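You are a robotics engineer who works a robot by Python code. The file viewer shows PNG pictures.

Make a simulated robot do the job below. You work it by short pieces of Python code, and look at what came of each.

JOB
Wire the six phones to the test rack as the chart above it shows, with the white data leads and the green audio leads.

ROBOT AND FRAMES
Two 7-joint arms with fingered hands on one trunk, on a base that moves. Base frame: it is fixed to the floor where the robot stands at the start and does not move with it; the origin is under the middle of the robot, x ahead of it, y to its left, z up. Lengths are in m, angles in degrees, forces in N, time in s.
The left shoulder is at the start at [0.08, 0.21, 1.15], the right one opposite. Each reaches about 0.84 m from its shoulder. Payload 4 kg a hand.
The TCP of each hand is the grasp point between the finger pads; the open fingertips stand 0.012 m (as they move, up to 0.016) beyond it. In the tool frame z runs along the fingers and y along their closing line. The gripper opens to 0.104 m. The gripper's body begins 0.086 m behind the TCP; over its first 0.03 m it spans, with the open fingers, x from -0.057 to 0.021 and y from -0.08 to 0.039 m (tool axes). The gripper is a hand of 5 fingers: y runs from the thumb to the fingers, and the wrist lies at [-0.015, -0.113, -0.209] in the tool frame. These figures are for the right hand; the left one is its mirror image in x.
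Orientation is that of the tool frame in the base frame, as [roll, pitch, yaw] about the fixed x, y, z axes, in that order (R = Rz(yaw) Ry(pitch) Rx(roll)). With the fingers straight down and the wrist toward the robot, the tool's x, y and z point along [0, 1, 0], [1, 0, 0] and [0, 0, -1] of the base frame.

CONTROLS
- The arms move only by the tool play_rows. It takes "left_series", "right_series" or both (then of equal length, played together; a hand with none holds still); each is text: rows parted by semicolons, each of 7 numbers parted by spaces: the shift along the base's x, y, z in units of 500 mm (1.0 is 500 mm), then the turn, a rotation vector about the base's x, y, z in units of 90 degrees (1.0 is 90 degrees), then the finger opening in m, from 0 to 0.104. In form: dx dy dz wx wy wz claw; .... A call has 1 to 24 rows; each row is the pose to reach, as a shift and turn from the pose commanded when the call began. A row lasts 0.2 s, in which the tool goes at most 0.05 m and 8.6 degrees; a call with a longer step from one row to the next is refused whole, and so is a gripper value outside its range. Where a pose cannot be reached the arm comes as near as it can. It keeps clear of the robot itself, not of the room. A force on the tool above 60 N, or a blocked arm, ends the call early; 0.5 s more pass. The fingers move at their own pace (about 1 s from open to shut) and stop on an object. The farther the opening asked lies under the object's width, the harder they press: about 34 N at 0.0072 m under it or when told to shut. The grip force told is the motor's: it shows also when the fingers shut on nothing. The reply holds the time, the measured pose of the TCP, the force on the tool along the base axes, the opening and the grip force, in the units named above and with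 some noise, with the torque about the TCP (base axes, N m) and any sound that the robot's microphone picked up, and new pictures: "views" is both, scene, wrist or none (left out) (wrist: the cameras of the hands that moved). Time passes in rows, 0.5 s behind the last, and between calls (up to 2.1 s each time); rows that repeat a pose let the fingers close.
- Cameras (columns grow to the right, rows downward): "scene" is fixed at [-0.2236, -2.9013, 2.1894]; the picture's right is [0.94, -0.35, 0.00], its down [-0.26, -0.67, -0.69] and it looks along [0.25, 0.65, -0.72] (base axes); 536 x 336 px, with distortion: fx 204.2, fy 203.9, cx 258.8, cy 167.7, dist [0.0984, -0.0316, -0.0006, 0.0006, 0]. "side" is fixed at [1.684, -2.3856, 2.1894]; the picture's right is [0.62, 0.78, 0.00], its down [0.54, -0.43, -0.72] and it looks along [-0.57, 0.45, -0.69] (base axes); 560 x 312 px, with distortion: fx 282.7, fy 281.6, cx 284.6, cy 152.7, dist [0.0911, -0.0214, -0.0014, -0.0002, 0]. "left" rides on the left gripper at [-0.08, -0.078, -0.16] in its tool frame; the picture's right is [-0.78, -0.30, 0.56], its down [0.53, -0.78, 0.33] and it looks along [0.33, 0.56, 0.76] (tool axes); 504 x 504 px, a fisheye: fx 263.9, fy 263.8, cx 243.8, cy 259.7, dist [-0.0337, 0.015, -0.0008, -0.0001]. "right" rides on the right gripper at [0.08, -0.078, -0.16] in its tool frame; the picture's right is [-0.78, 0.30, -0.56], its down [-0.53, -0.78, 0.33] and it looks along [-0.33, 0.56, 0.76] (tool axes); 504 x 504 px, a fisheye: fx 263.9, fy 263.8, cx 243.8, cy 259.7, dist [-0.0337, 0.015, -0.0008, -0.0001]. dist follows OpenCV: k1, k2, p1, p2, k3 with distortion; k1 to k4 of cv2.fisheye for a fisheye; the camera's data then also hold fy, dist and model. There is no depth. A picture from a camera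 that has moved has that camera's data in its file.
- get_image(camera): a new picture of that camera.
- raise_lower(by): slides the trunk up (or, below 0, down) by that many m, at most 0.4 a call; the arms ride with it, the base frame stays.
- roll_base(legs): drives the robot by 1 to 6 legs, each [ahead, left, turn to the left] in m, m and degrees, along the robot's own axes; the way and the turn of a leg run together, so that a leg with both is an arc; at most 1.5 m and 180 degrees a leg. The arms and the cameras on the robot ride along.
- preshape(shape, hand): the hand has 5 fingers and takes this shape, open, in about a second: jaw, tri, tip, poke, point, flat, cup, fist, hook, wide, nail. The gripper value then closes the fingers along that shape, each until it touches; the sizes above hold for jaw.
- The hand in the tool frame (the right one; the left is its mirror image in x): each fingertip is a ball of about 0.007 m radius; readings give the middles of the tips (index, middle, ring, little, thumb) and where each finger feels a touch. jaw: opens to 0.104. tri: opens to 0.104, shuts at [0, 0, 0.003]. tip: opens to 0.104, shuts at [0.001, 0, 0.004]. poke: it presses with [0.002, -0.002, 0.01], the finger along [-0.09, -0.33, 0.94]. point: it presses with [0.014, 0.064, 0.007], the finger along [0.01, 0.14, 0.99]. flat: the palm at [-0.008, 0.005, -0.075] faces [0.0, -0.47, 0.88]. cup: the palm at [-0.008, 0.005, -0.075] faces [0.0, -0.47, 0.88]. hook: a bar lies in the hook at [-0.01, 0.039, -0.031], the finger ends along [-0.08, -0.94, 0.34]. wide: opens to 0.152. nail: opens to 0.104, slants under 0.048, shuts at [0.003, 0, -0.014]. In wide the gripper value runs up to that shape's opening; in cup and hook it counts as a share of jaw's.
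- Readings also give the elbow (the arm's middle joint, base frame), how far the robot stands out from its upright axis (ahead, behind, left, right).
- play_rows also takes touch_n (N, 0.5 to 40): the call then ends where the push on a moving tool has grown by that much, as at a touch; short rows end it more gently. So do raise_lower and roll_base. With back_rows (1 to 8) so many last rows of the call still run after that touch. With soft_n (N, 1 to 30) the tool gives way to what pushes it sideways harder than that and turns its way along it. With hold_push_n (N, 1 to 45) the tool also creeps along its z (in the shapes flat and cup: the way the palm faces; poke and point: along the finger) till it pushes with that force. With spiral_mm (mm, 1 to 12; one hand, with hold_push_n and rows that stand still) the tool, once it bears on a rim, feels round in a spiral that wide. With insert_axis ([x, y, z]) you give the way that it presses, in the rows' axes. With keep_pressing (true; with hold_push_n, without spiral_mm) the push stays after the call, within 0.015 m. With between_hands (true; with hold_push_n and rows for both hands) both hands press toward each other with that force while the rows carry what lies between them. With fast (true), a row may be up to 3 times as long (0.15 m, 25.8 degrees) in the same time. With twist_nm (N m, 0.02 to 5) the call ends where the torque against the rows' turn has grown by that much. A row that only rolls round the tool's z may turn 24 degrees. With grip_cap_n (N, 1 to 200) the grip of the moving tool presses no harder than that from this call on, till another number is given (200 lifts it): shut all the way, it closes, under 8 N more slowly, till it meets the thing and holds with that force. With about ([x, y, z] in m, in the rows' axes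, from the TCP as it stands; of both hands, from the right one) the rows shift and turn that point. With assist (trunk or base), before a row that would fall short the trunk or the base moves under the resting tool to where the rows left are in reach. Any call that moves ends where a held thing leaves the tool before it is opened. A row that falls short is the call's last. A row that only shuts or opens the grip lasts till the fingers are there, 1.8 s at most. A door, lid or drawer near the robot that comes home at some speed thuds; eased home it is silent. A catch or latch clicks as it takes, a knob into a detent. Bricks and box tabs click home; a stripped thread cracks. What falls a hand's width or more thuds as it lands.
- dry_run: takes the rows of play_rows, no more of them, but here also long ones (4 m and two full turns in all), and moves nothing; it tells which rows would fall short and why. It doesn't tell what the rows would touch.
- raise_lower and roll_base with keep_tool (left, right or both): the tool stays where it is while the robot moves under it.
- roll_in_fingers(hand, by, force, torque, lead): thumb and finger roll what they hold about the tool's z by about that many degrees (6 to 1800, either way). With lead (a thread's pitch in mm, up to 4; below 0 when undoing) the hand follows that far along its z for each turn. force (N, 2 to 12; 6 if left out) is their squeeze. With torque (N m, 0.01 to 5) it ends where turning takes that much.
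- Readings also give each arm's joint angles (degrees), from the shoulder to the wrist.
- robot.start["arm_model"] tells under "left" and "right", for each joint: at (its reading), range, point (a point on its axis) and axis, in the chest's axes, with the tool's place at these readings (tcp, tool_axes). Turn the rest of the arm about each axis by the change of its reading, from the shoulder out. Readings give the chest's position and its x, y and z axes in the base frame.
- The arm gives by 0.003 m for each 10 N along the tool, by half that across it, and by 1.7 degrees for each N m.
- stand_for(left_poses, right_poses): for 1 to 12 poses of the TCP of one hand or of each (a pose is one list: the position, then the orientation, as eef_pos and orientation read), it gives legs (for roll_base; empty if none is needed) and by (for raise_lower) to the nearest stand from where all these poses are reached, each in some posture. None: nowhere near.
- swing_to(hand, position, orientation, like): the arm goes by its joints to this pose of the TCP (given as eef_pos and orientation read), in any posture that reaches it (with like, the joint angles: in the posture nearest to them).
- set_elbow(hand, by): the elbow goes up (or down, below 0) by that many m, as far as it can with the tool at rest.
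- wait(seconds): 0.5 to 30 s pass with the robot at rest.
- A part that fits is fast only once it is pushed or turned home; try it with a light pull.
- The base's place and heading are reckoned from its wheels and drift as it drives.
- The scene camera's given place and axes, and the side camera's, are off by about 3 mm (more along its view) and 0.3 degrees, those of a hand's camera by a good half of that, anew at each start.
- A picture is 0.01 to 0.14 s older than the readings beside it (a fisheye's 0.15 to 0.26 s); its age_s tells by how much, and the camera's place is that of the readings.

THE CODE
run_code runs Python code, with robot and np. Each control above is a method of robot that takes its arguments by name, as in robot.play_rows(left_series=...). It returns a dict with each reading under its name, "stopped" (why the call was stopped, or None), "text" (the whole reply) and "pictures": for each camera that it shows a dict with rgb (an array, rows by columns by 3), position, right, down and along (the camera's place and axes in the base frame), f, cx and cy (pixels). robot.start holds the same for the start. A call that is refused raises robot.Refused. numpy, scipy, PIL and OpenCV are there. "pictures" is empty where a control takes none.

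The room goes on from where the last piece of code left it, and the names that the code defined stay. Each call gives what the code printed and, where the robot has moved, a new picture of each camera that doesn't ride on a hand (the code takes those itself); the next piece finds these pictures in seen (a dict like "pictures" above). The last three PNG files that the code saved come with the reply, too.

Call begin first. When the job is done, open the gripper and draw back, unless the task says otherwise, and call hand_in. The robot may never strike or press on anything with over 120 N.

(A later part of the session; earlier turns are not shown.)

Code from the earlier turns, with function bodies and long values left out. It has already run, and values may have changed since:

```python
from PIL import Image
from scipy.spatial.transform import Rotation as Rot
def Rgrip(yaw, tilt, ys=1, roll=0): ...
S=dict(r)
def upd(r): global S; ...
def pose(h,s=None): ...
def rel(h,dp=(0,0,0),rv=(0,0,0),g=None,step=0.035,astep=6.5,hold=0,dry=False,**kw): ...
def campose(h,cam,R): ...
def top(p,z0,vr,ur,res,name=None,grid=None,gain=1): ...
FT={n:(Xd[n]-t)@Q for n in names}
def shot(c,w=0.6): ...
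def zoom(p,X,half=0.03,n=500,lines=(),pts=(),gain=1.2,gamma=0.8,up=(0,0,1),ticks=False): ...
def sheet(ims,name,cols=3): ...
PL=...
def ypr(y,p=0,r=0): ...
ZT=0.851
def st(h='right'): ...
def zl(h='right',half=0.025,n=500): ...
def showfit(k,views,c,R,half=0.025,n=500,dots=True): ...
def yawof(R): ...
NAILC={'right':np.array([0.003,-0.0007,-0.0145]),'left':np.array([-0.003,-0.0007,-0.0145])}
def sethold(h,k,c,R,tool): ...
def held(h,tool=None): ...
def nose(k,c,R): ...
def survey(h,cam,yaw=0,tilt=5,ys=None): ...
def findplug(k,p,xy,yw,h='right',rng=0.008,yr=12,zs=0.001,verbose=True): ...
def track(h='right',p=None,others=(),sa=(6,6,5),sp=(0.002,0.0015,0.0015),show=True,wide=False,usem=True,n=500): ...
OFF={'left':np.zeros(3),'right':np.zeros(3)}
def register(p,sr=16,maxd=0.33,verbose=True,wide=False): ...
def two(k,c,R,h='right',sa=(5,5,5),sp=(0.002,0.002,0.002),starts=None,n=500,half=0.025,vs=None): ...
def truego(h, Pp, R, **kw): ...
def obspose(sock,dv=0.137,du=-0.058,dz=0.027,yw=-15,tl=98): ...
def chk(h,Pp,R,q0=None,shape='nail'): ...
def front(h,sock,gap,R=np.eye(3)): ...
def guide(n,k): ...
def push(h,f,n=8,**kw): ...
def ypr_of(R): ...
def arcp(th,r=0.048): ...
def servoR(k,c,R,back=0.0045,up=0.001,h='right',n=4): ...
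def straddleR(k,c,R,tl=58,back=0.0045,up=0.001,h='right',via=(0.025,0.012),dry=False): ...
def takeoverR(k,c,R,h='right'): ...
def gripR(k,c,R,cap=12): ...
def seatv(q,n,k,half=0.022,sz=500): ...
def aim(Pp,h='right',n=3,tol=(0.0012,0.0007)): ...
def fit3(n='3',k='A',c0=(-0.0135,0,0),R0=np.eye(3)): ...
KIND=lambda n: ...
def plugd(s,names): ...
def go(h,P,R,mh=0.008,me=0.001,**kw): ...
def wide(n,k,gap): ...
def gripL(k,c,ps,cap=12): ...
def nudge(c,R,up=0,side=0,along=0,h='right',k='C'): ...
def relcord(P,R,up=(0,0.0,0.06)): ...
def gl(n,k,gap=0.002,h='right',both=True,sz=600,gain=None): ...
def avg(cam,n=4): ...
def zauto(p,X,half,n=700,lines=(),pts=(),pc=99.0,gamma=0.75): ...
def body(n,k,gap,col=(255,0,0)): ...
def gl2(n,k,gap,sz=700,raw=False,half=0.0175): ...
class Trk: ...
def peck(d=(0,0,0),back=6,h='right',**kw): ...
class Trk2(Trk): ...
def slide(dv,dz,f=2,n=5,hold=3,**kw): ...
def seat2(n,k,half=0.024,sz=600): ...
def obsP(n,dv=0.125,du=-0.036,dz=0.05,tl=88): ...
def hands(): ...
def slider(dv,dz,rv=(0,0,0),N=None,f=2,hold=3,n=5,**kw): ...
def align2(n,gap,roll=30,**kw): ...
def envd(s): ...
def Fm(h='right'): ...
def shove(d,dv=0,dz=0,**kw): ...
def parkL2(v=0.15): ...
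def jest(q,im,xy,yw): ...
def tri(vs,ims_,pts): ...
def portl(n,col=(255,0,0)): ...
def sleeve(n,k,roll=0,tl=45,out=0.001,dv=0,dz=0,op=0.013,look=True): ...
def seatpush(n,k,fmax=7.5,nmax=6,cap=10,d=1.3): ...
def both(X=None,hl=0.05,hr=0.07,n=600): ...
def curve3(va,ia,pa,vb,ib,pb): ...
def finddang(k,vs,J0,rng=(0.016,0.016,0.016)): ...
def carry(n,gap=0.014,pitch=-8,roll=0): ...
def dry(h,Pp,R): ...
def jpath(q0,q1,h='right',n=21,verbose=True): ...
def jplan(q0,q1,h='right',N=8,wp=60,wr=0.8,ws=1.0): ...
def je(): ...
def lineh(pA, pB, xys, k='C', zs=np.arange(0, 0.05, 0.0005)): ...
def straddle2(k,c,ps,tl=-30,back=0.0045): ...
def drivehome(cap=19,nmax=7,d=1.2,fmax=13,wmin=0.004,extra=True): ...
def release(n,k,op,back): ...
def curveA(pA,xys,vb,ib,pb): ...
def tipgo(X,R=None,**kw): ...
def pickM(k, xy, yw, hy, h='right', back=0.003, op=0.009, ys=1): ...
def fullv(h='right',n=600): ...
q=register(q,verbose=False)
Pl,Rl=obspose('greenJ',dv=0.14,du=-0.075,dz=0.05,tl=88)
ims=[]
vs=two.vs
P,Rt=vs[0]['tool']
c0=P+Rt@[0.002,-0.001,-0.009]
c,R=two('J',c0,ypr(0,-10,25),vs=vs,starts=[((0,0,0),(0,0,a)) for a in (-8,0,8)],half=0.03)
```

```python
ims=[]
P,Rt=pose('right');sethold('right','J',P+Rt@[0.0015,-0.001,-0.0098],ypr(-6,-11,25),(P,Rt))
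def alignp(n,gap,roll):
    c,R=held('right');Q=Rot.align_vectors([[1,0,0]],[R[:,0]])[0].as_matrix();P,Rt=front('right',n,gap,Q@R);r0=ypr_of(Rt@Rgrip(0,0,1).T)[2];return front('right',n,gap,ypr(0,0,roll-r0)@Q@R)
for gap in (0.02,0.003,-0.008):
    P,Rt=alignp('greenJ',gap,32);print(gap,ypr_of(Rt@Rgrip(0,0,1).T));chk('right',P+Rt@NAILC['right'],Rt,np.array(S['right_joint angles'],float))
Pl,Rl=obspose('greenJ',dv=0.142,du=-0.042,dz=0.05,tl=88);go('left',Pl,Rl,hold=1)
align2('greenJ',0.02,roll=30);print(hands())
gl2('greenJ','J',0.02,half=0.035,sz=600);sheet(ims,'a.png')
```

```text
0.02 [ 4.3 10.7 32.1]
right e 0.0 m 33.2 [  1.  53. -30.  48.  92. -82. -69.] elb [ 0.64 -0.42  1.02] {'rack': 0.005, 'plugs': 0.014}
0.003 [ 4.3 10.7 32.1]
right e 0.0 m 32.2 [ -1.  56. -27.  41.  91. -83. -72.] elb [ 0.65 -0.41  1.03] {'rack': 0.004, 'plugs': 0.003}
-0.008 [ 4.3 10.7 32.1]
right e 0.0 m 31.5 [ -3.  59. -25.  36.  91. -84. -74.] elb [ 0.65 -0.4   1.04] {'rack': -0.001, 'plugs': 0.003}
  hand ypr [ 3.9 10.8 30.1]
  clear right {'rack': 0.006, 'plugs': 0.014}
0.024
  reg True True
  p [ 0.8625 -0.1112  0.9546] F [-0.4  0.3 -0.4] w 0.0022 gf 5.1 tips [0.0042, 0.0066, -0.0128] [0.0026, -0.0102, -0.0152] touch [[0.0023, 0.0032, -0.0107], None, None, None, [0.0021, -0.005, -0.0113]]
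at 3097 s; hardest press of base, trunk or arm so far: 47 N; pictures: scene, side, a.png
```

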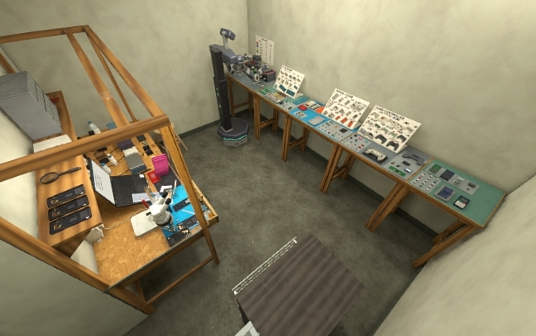

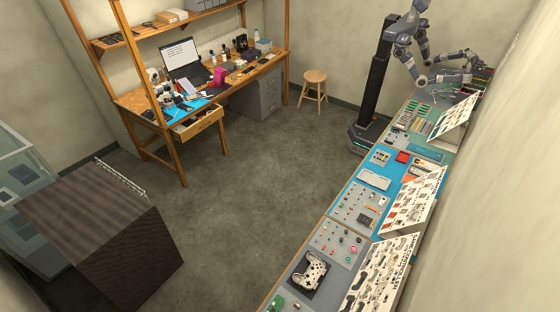

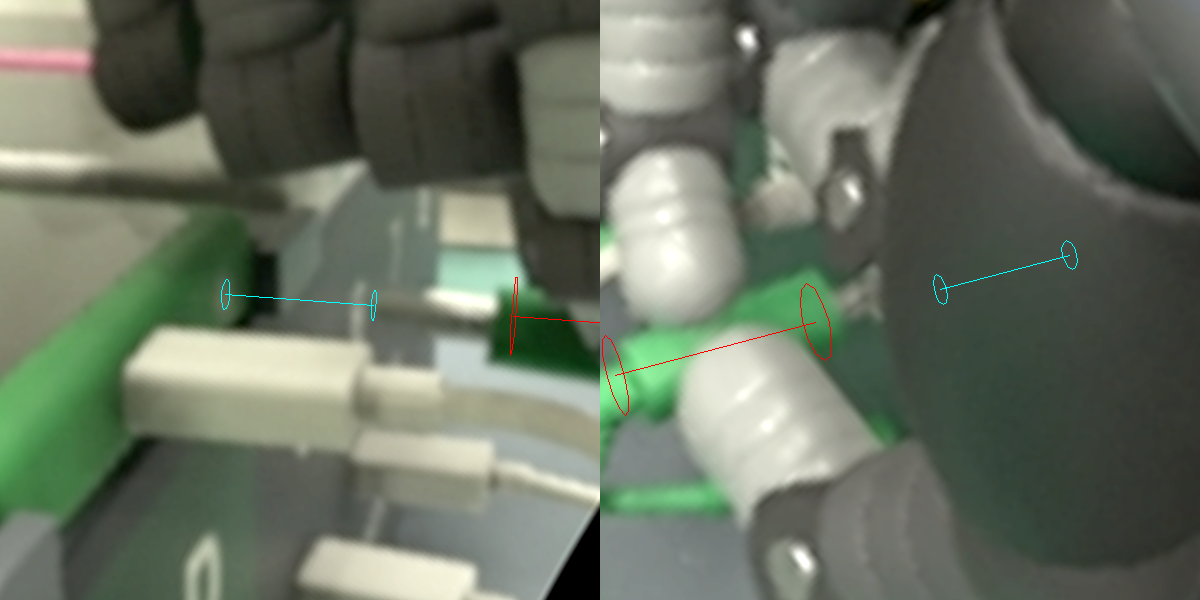

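```python
ims=[]
c0,R0=held('right',gl.p['tool'])
c,R=two('J',c0+[0.0025,0.0018,-0.0012],R0,vs=[gl.p,gl.q],half=0.026);print(ypr_of(R))
for gap in (0.008,0.0,-0.006):
    P,Rt=alignp('greenJ',gap,30);print(gap,ypr_of(Rt@Rgrip(0,0,1).T));chk('right',P+Rt@NAILC['right'],Rt,np.array(S['right_joint angles'],float))
sheet(ims,'a.png')
```

```text
fit J c [ 0.8644 -0.1156  0.9605] ypr [ 2.5 -5.3 29.4] score 33.2 inl 64 / 97
   nose [ 0.8899 -0.1144  0.9629] in tool [-0.3  0.1 -6.7]
[ 2.5 -5.3 29.4]
0.008 [ 1.7 16.1 30. ]
right e 0.0 m 32.1 [ -0.  56. -29.  43.  91. -83. -64.] elb [ 0.65 -0.42  1.03] {'rack': 0.004, 'plugs': 0.007}
0.0 [ 1.7 16.1 30. ]
right e 0.0 m 31.7 [ -1.  58. -27.  39.  90. -83. -66.] elb [ 0.65 -0.41  1.03] {'rack': 0.004, 'plugs': 0.005}
-0.006 [ 1.7 16.1 30. ]
right e 0.0 m 31.3 [ -2.  59. -26.  36.  90. -84. -67.] elb [ 0.66 -0.41  1.04] {'rack': 0.003, 'plugs': 0.005}
at 3097 s; hardest press of base, trunk or arm so far: 47 N; pictures: a.png
```

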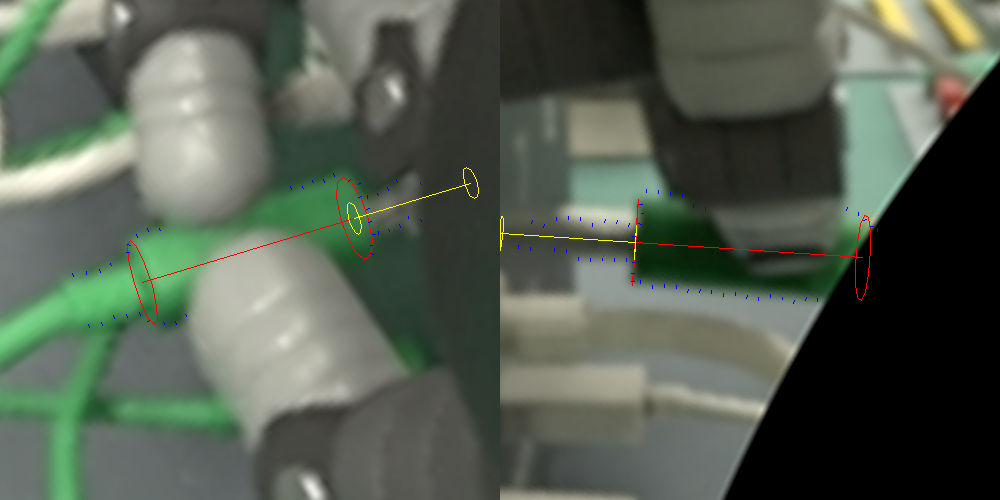

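```python
ims=[]
align2('greenJ',0.005,roll=31);print(hands())
gl2('greenJ','J',0.005,half=0.022,sz=600)
c,R=two('J',None,None,vs=[gl.p,gl.q],half=0.026,n=600);print(ypr_of(R),'err mm',((nose('J',c,R)-FT['greenJ'])*1e3).round(1));sheet(ims,'a.png',2)
```

```text
hand ypr [ 2.  16.1 31. ]
  clear right {'rack': 0.003, 'plugs': 0.006}
0.023
  reg True True
  p [ 0.8724 -0.1126  0.9555] F [-0.6 -0.2  0.4] w 0.0022 gf 5.6 tips [0.0042, 0.0066, -0.0128] [0.0026, -0.0102, -0.0152] touch [[0.0033, 0.0033, -0.0111], None, None, None, [0.0022, -0.005, -0.0108]]
fit J c [ 0.8759 -0.1176  0.9625] ypr [-0.7 -1.2 30. ] score 36.2 inl 69 / 102
   nose [ 0.9015 -0.118   0.963 ] in tool [-1.6 -0.2 -8.8]
[-0.7 -1.2 30. ] err mm [-6.3 -0.3  1. ]
at 3099 s; hardest press of base, trunk or arm so far: 47 N; pictures: scene, side, a.png
```

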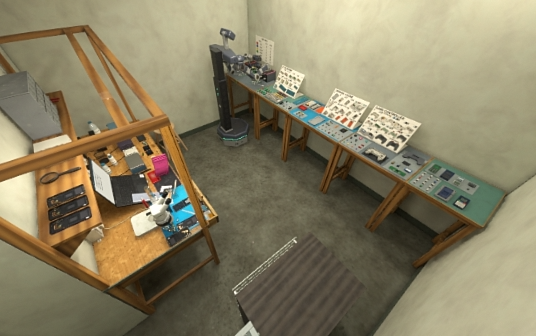

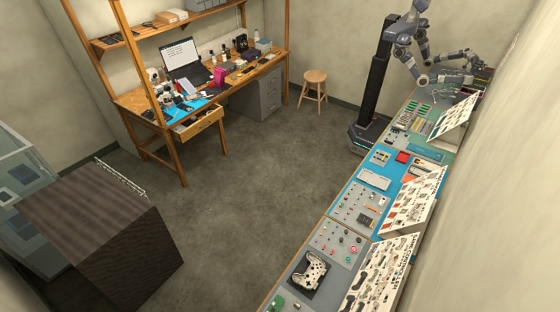

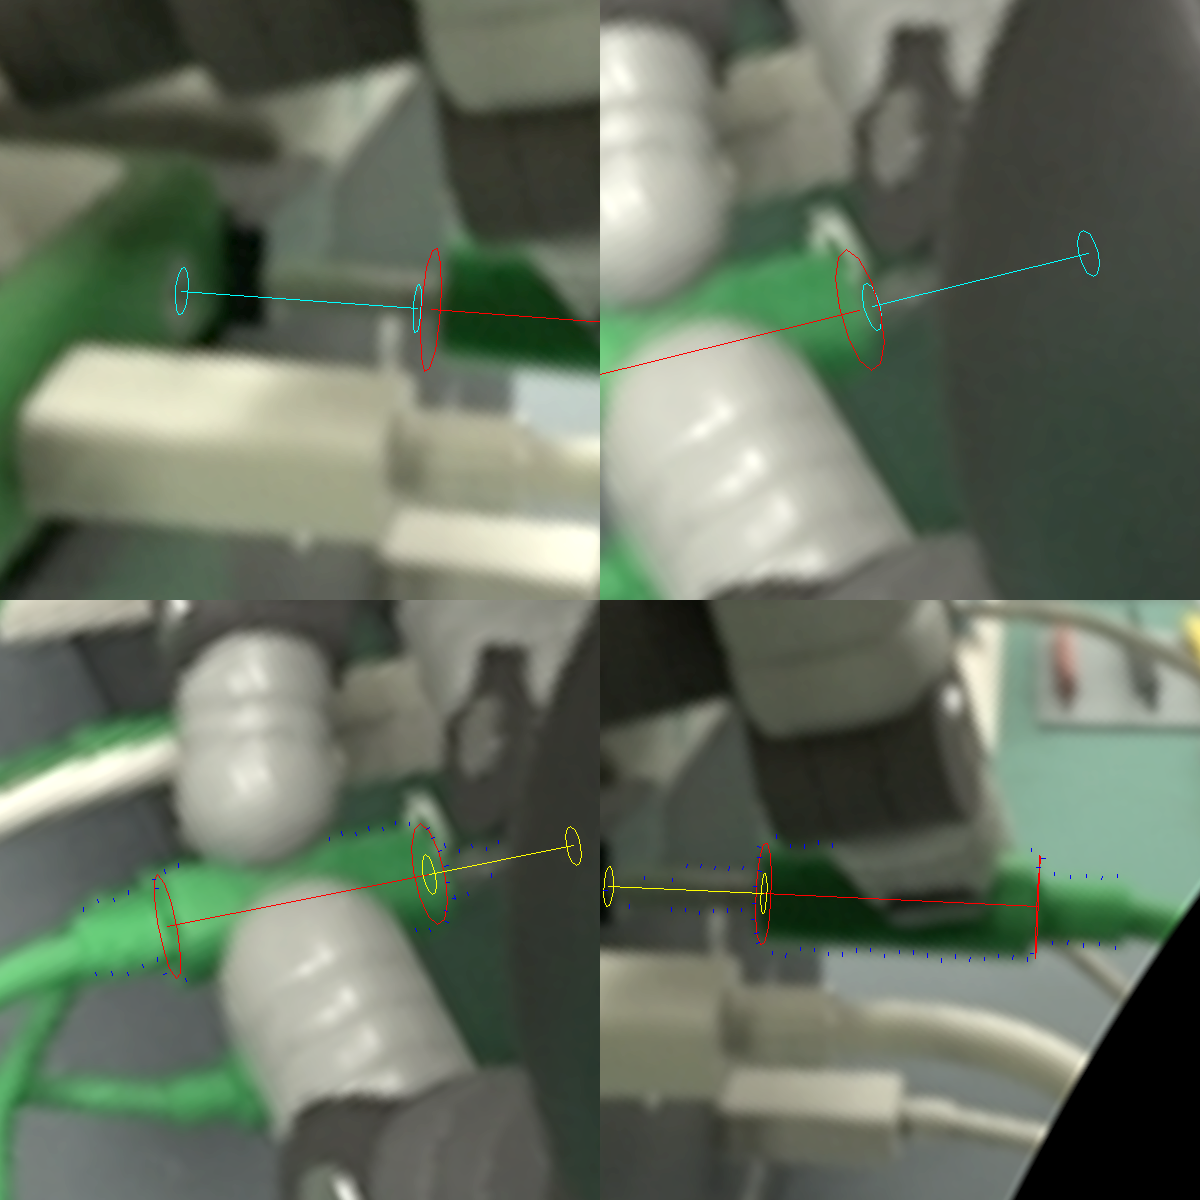

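```python
ims=[]
rel('right',[0.0035,0.0003,-0.0005],step=0.002,hold=1)
push('right',2,n=9)
gl2('greenJ','J',0.0,half=0.022,sz=600)
c,R=two('J',None,None,vs=[gl.p,gl.q],half=0.026,n=600);print(ypr_of(R),'err mm',((nose('J',c,R)-FT['greenJ'])*1e3).round(1));sheet(ims,'a.png',2)
```

```text
push 2 moved mm [ 6.  -0.   1.5] F [-0.1 -0.1 -0.1] w 0.0033 gf 3.3
  reg True True
  p [ 0.8826 -0.1128  0.9563] F [-0.4 -0.4  0.3] w 0.0033 gf 2.8 tips [0.004, 0.0072, -0.0135] [0.003, -0.0109, -0.0152] touch [[-0.0003, 0.0029, -0.0092], None, None, None, [-0.001, -0.0062, -0.0092]]
fit J c [ 0.8856 -0.1184  0.9634] ypr [-5.6 -2.8 30.1] score 24.1 inl 32 / 50
   nose [ 0.9111 -0.1209  0.9647] in tool [-0.7 -1.5 -9.1]
[-5.6 -2.8 30.1] err mm [ 3.3 -3.2  2.7]
at 3103 s; hardest press of base, trunk or arm so far: 47 N; pictures: scene, side, a.png
```

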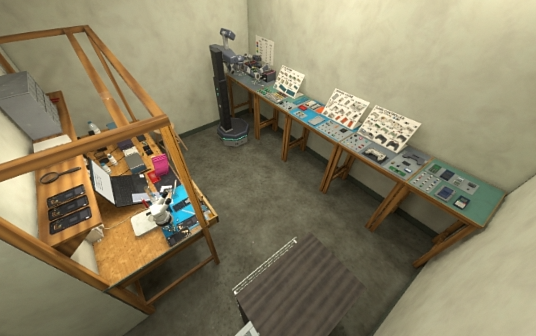

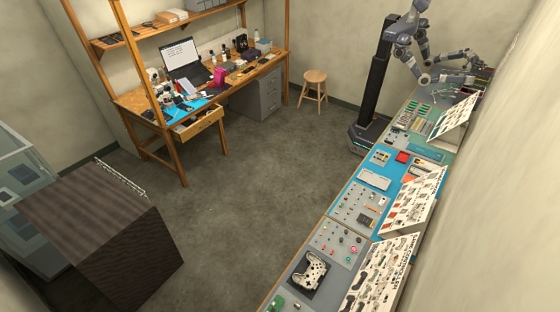

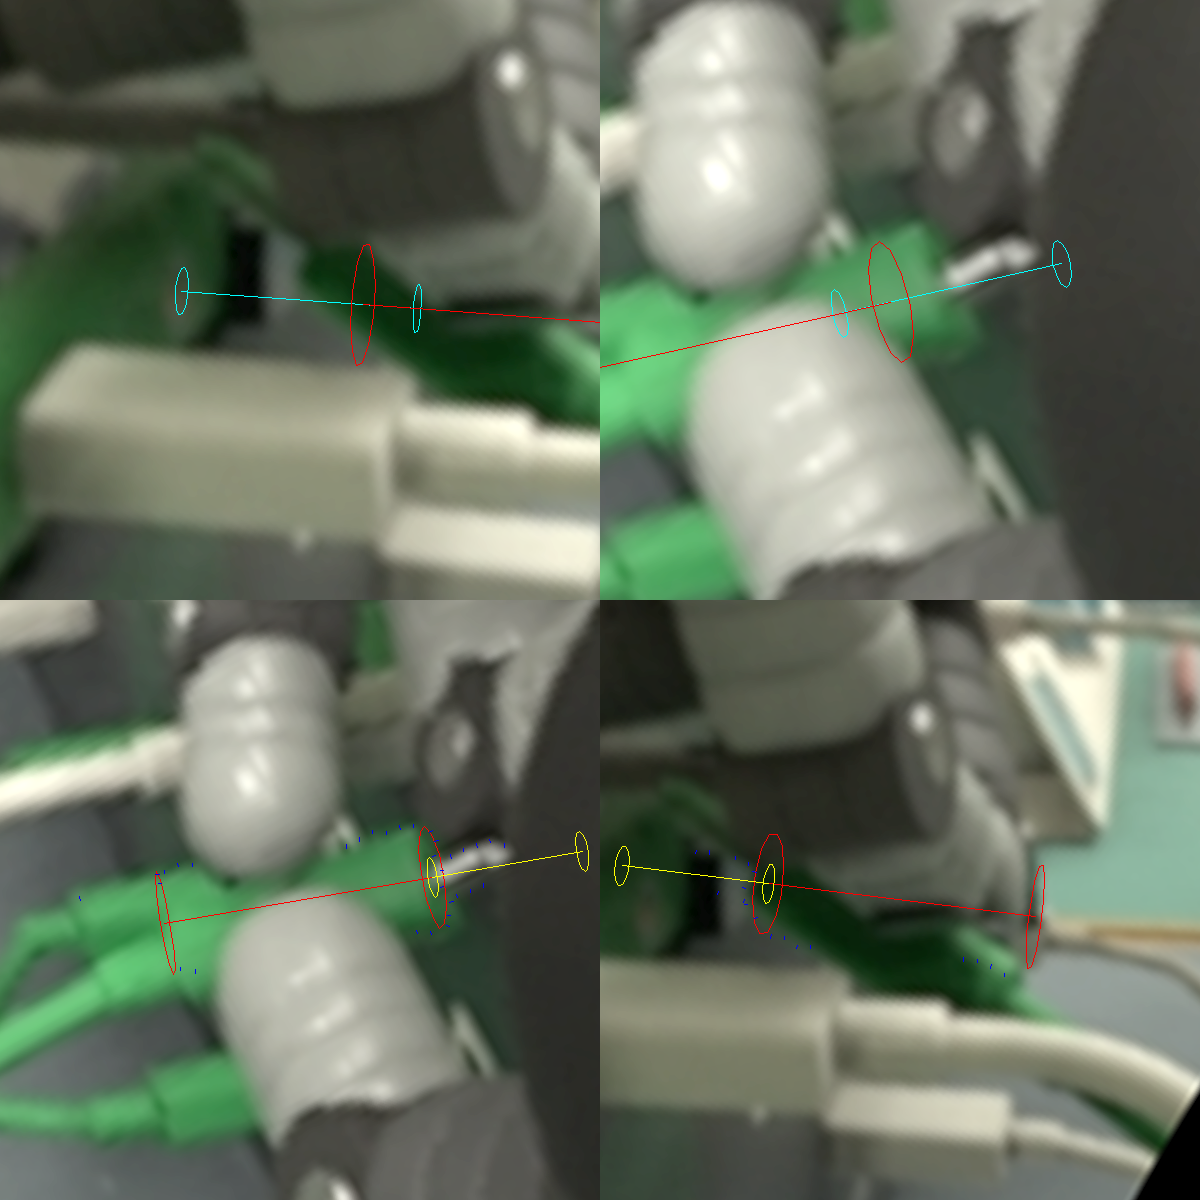

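```python
ims=[]
rel('right',[-0.03,0,0],step=0.008,grip_cap_n=5.5);st()
P,R=pose('left');rel('left',[-0.01,0.05,0.04],step=0.03)
truego('right',[0.785,-0.125,0.965],Rgrip(22,0,1,10),step=0.015,astep=6);st()
truego('right',[0.745,-0.10,0.94],Rgrip(50,0,1),step=0.015);st();fullv(n=500)
truego('right',[0.735,-0.06,0.895],Rgrip(58,10,1),step=0.015,hold=1);st();fullv(n=500);zl('right',0.04)
sheet(ims,'a.png')
```

```text
p [ 0.8518 -0.1136  0.9553] F [-0.5 -0.8 -0.4] w 0.0033 gf 3.4 tips [0.004, 0.0072, -0.0135] [0.003, -0.0109, -0.0152] touch [[-0.0004, 0.0038, -0.0092], None, None, None, [-0.0006, -0.006, -0.009]]
  clear right {'rack': 0.009}
  p [ 0.7861 -0.1218  0.9499] F [-1.1  0.4  0.4] w 0.0021 gf 3.3 tips [0.0039, 0.0066, -0.0127] [0.0027, -0.0104, -0.0163] touch [[-0.0003, 0.003, -0.0092], None, None, None, [-0.0015, -0.0047, -0.0092]]
STOPPED: stopped in row 5 (right hand): the held thing left the tool; the commanded pose is now the measured one
  > heard: thud
  p [ 0.7522 -0.0997  0.9295] F [-0.4 -0.5  0.2] w 0.0005 gf 3.6 tips [0.0046, 0.0053, -0.0153] [0.0028, -0.0079, -0.0166] touch None
  p [ 0.7381 -0.0557  0.8811] F [-0.1 -0.5  0.2] w 0.0002 gf 5.1 tips [0.0031, 0.0043, -0.0143] [0.0016, -0.0072, -0.0156] touch None
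at 3112 s; hardest press of base, trunk or arm so far: 47 N; pictures: scene, side, a.png
```

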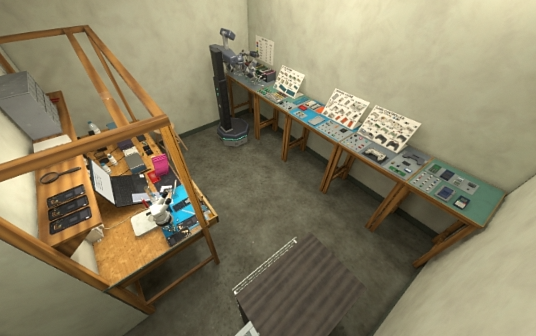

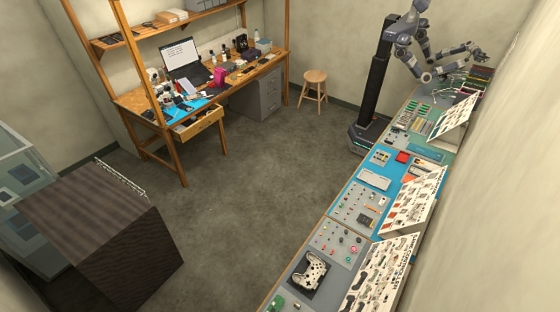

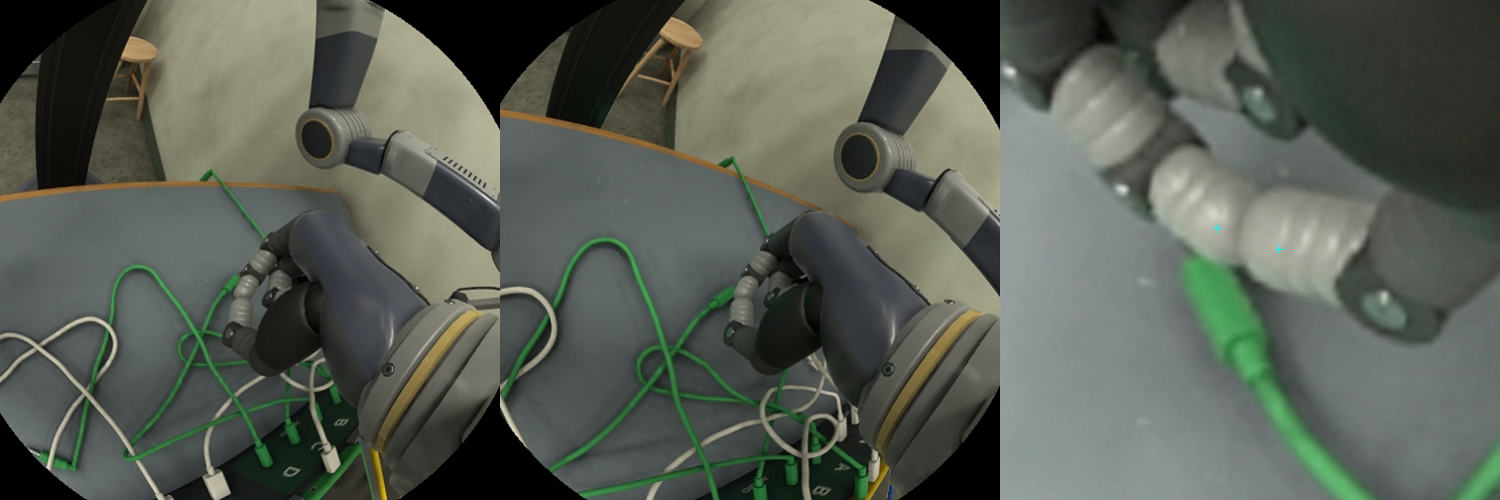

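```python
ims=[]
rel('right',[0,0,0.05],g=0.02,step=0.02)
seat2('greenC','C',half=0.03) if False else None
q=avg('left',2);ims.append(zauto(q,FT['greenC']+[-0.01,-0.012,0],0.035,600,lines=body('greenC','C',-PL['C']['l'],(0,255,255))+guide('greenJ','J')));print(q['ok'])
go('left',np.array([0.90,0.15,1.11]),Rgrip(0,75,-1))
p1=register(survey('right',(0.69,-0.08,1.11),yaw=-10,tilt=10))
sheet(ims,'b.png');top(p1,ZT+0.003,(-0.26,0.08),(0.64,0.92),0.0003,'a.png',0.02,gain=1.2)
```

```text
True
reg right 3 0 dTCP mm [-0.2 -0.5 -0.8] drot [-0.03  0.    0.  ] med 0.28
at 3122 s; hardest press of base, trunk or arm so far: 47 N; pictures: scene, side, b.png, a.png
```

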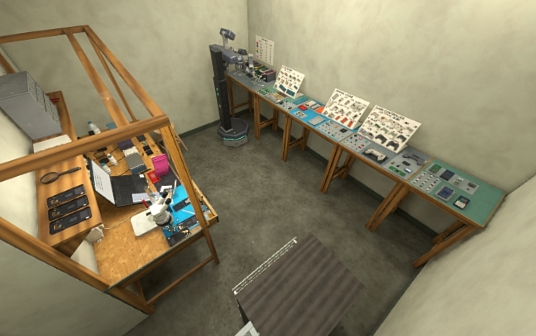

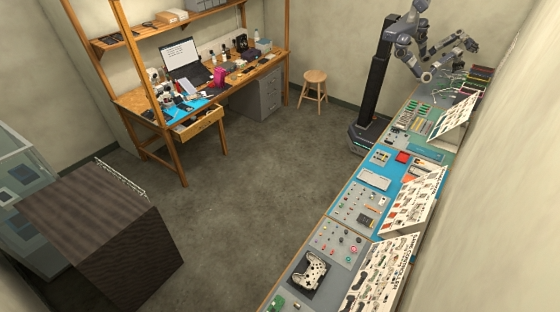

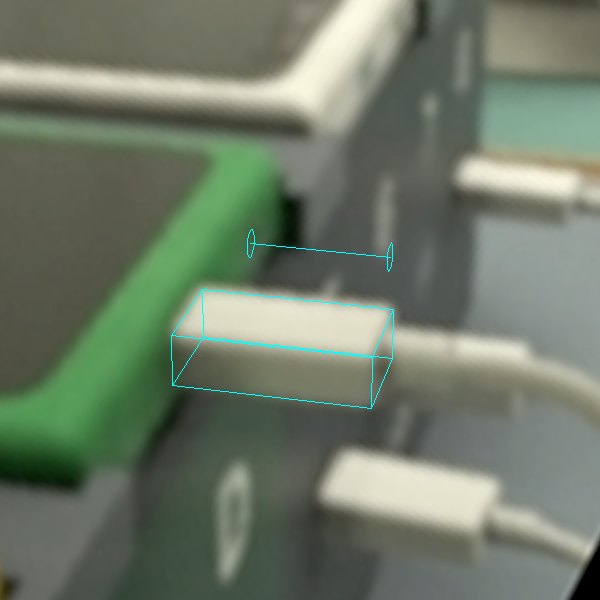

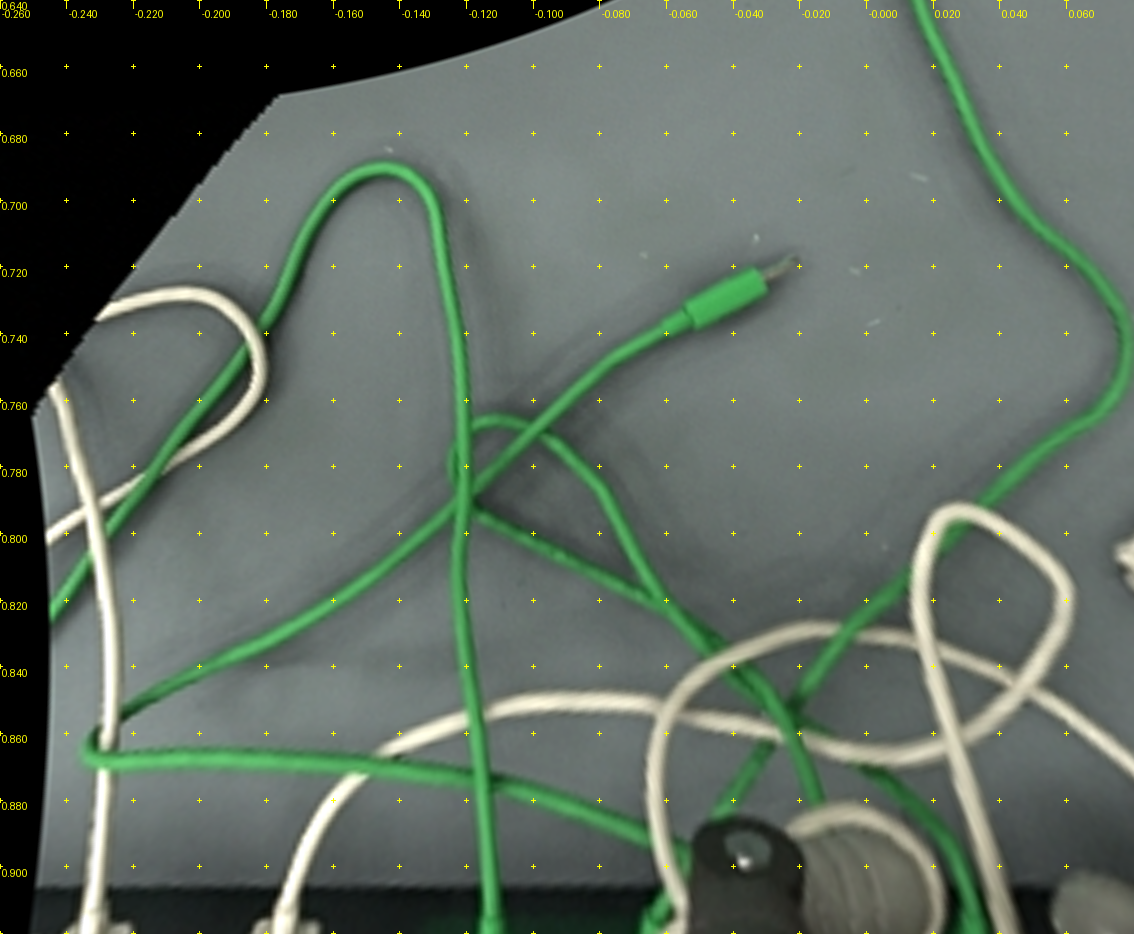

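```python
ims=[]
R=Rgrip(0,85,1);P=campose('right',(0.80,-0.165,0.985),R);print(P);chk('right',P+R@NAILC['right'],R,np.array(S['right_joint angles'],float))
go('right',np.array([0.85,-0.09,1.06]),Rgrip(0,55,1));go('right',P,R,hold=1);st()
q=avg('right',4);print(q['ok'],OFF['right'])
for n in ('greenJ','whiteC','whiteJ'):
    ims.append(zauto(q,FT[n],0.012,500,lines=portl(n)))
for n in ('greenJ','whiteC','whiteJ'):
    ims.append(zauto(q,FT[n],0.012,500))
sheet(ims,'a.png');Image.fromarray(q['rgb']).resize((1000,1000)).save('b.png')
```

```text
[ 0.9664 -0.087   1.0508]
right e 0.0 m 64.0 [  3.  42. -53.  83.  -2. -26. -52.] elb [ 0.6  -0.43  0.98] {}
  p [ 0.9654 -0.0869  1.0513] F [-0.6  0.8 -0.8] w 0.0202 gf 0.0 tips [0.0032, 0.0183, -0.0143] [0.0032, -0.0182, -0.0147] touch None
True [-0.0008 -0.0002 -0.0004]
at 3126 s; hardest press of base, trunk or arm so far: 47 N; pictures: scene, side, a.png, b.png
```

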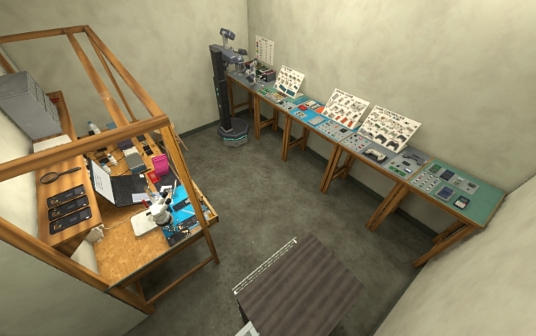

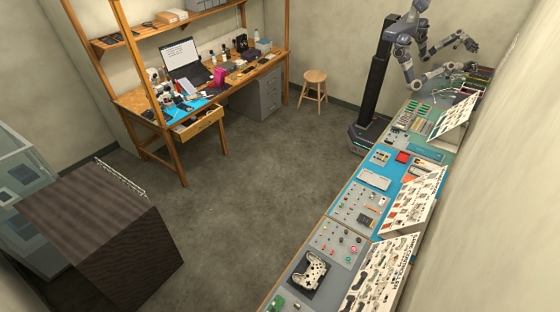

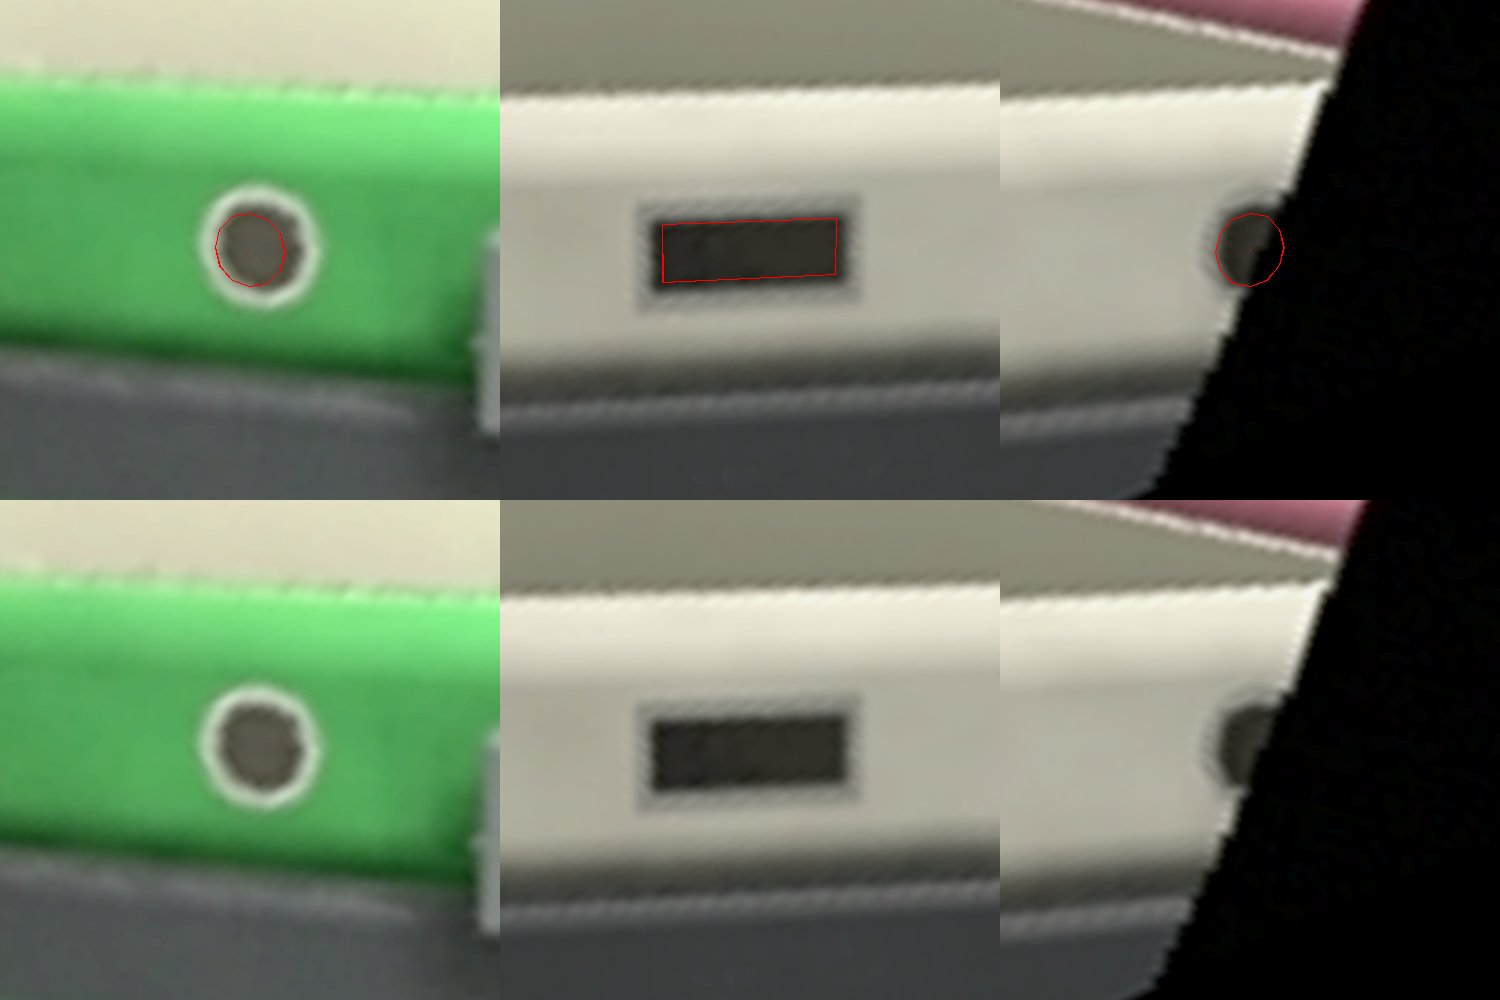

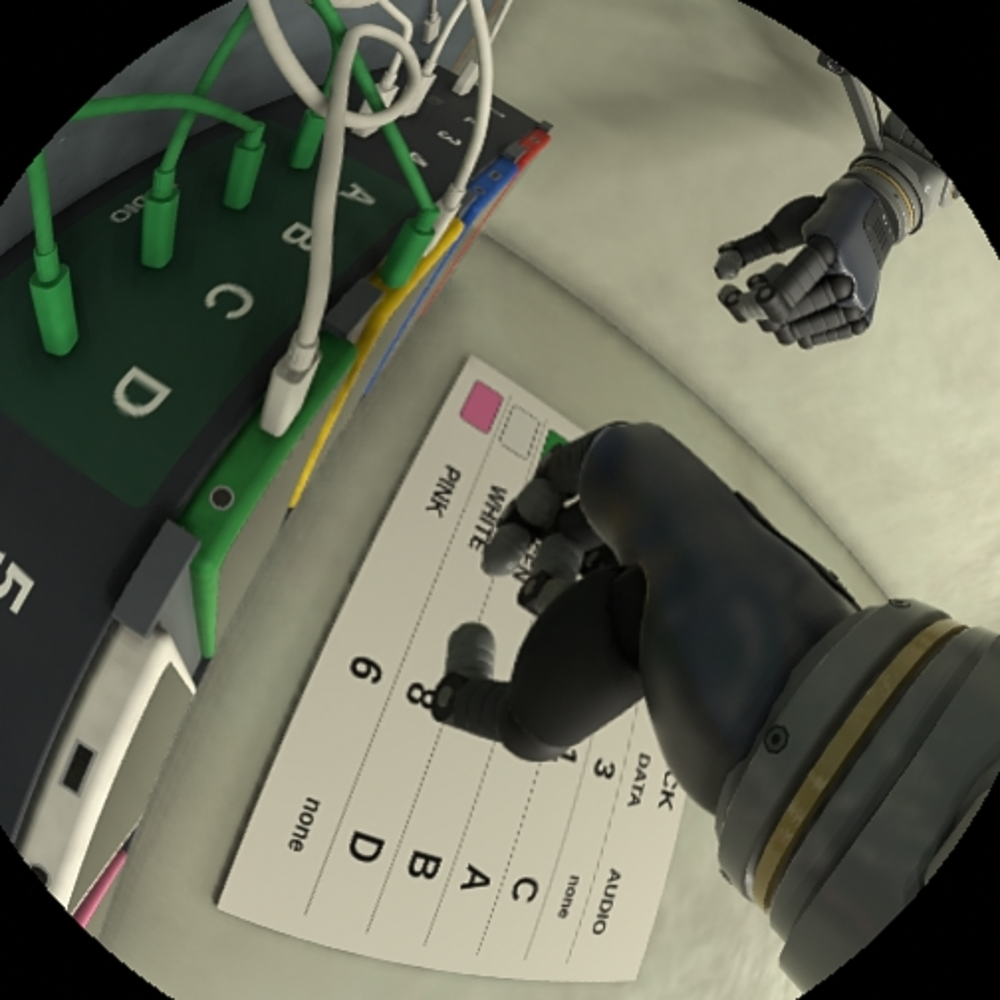

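```python
FT['greenJ']=FT['greenJ']+[0,-0.00045,0.0002];FT['whiteJ']=FT['whiteJ']+[0,-0.0001,0.0001]
ims=[]
c,Rp=findplug('J',p1,(0.729,-0.042),116,'right',rng=0.006,yr=8,zs=0.0005);cJ,yJ=c.copy(),yawof(Rp)
go('right',np.array([0.85,-0.09,1.06]),Rgrip(0,55,1));truego('right',[0.76,-0.06,0.99],Rgrip(-30,15,1))
truego('right',[cJ[0],cJ[1],ZT+0.05],Rgrip(yJ-180,0,1),g=0.018,hold=1)
p2=shot('right');c,Rp=findplug('J',p2,cJ[:2],yJ,'right',rng=0.005,yr=8,zs=0.0005);ims+=showfit('J',[p2],c,Rp)
R=Rgrip(yawof(Rp)-180,0,1)
go('right',np.r_[c[:2],ZT+0.02]-R@NAILC['right'],R,hold=1);rel('right',[0,0,-0.02],step=0.002,touch_n=3);st();zl('right',0.04)
rel('right',hold=2,hold_push_n=3);rel('right',g=0,hold=4,hold_push_n=4,grip_cap_n=5);st();rel('right',[0,0,0.009],step=0.005,hold=1);st();zl('right',0.04)
sheet(ims,'a.png')
```

```text
fit J c [ 0.7291 -0.043   0.8555] ypr [117.6   1.6   0. ] score 22.3 inl 58 / 77
fit J c [ 0.7293 -0.0455  0.8556] ypr [118.4   1.5  -0.1] score 20.5 inl 39 / 59
  clear right {'table': 0.011}
STOPPED: stopped in row 9 (right hand): the force on the tool changed by as much as was asked; the commanded pose now lies on the row's line, as far along as the tool got
  p [ 0.7322 -0.0494  0.8447] F [-0.4 -0.7 -0.4] w 0.0187 gf 0.0 tips [0.0029, 0.0162, -0.0144] [0.0022, -0.0169, -0.0149] touch None
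  p [ 0.7329 -0.048   0.843 ] F [ 0.5 -0.2  3.5] w 0.0059 gf 4.7 tips [0.0043, 0.0076, -0.0149] [0.0033, -0.0122, -0.0157] touch [[0.0047, 0.0072, -0.0113], None, None, None, [0.0029, -0.0063, -0.0148]]
  p [ 0.7332 -0.0488  0.8481] F [ 0.5 -1.1 -0.3] w 0.0051 gf 5.0 tips [0.0038, 0.008, -0.0137] [0.0033, -0.0122, -0.0157] touch [[0.0044, 0.0029, -0.0142], None, None, None, [0.0039, -0.0061, -0.0146]]
at 3140 s; hardest press of base, trunk or arm so far: 47 N; pictures: scene, side, a.png
```

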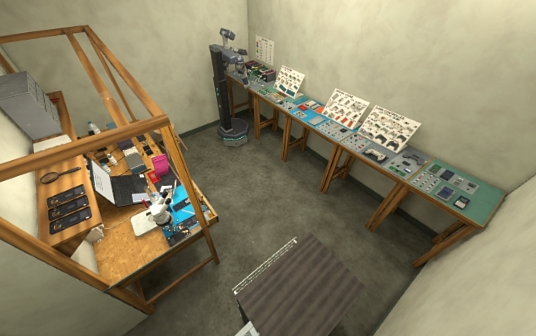

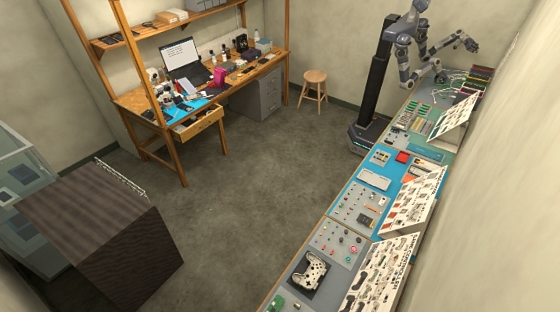

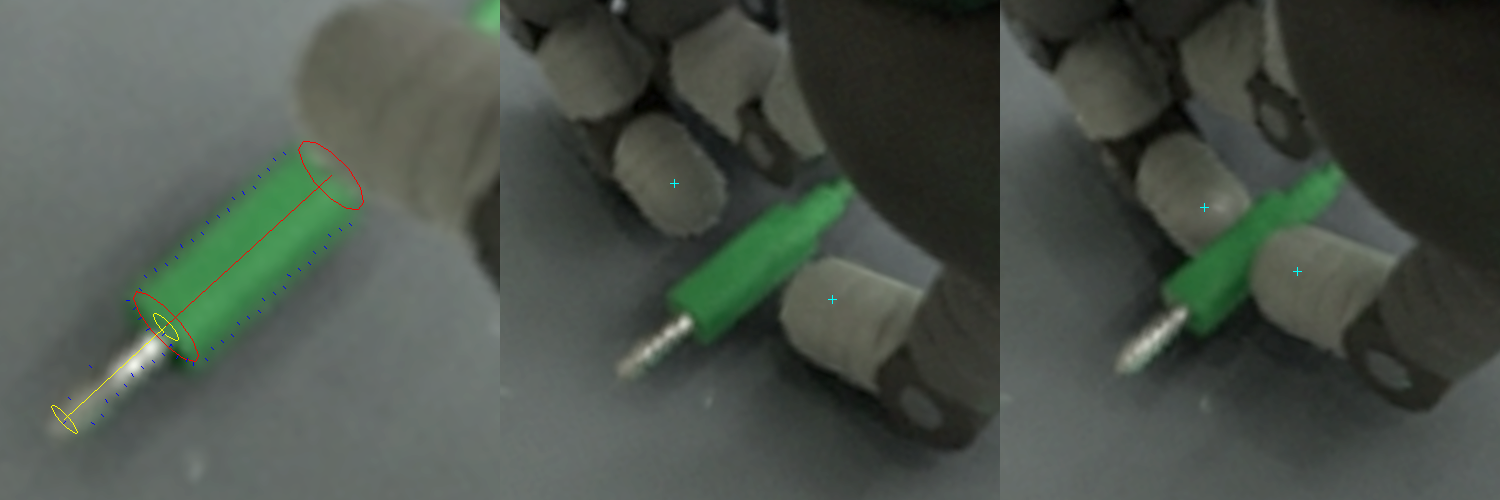

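```python
ims=[]
truego('right',[0.742,-0.047,ZT+0.015],Rgrip(-100,0,1),step=0.01,astep=5)
truego('right',[0.755,-0.045,ZT+0.015],Rgrip(-143,0,1),step=0.01,astep=5,hold=1);st()
rel('right',[0,0,-0.014],step=0.002,touch_n=2)
rel('right',g=0.012,hold=2);rel('right',g=0.02,hold=2);rel('right',[0,0,0.03],step=0.008);q=zl('right',0.06)
truego('right',[0.73,-0.03,ZT+0.08],Rgrip(-100,0,1),step=0.02)
p1=register(survey('right',(0.70,-0.04,1.11),yaw=0,tilt=10))
top(p1,ZT+0.003,(-0.2,0.1),(0.68,0.92),0.0003,'a.png',0.02,gain=1.2)
```

```text
clear right {'table': 0.003}
  clear right {'table': 0.006}
  p [ 0.7534 -0.0459  0.8522] F [-0.5 -0.6  0.6] w 0.0052 gf 5.2 tips [0.0035, 0.0069, -0.0136] [0.0033, -0.0122, -0.0157] touch [[0.0048, 0.0015, -0.0141], None, None, None, [0.0034, -0.0076, -0.0152]]
STOPPED: stopped in row 6 (right hand): the force on the tool changed by as much as was asked; the commanded pose now lies on the row's line, as far along as the tool got
reg right 2 0 dTCP mm [ 0.7  1.1 -0.2] drot [ 0.02 -0.01  0.  ] med 0.18
at 3156 s; hardest press of base, trunk or arm so far: 47 N; pictures: scene, side, a.png
```

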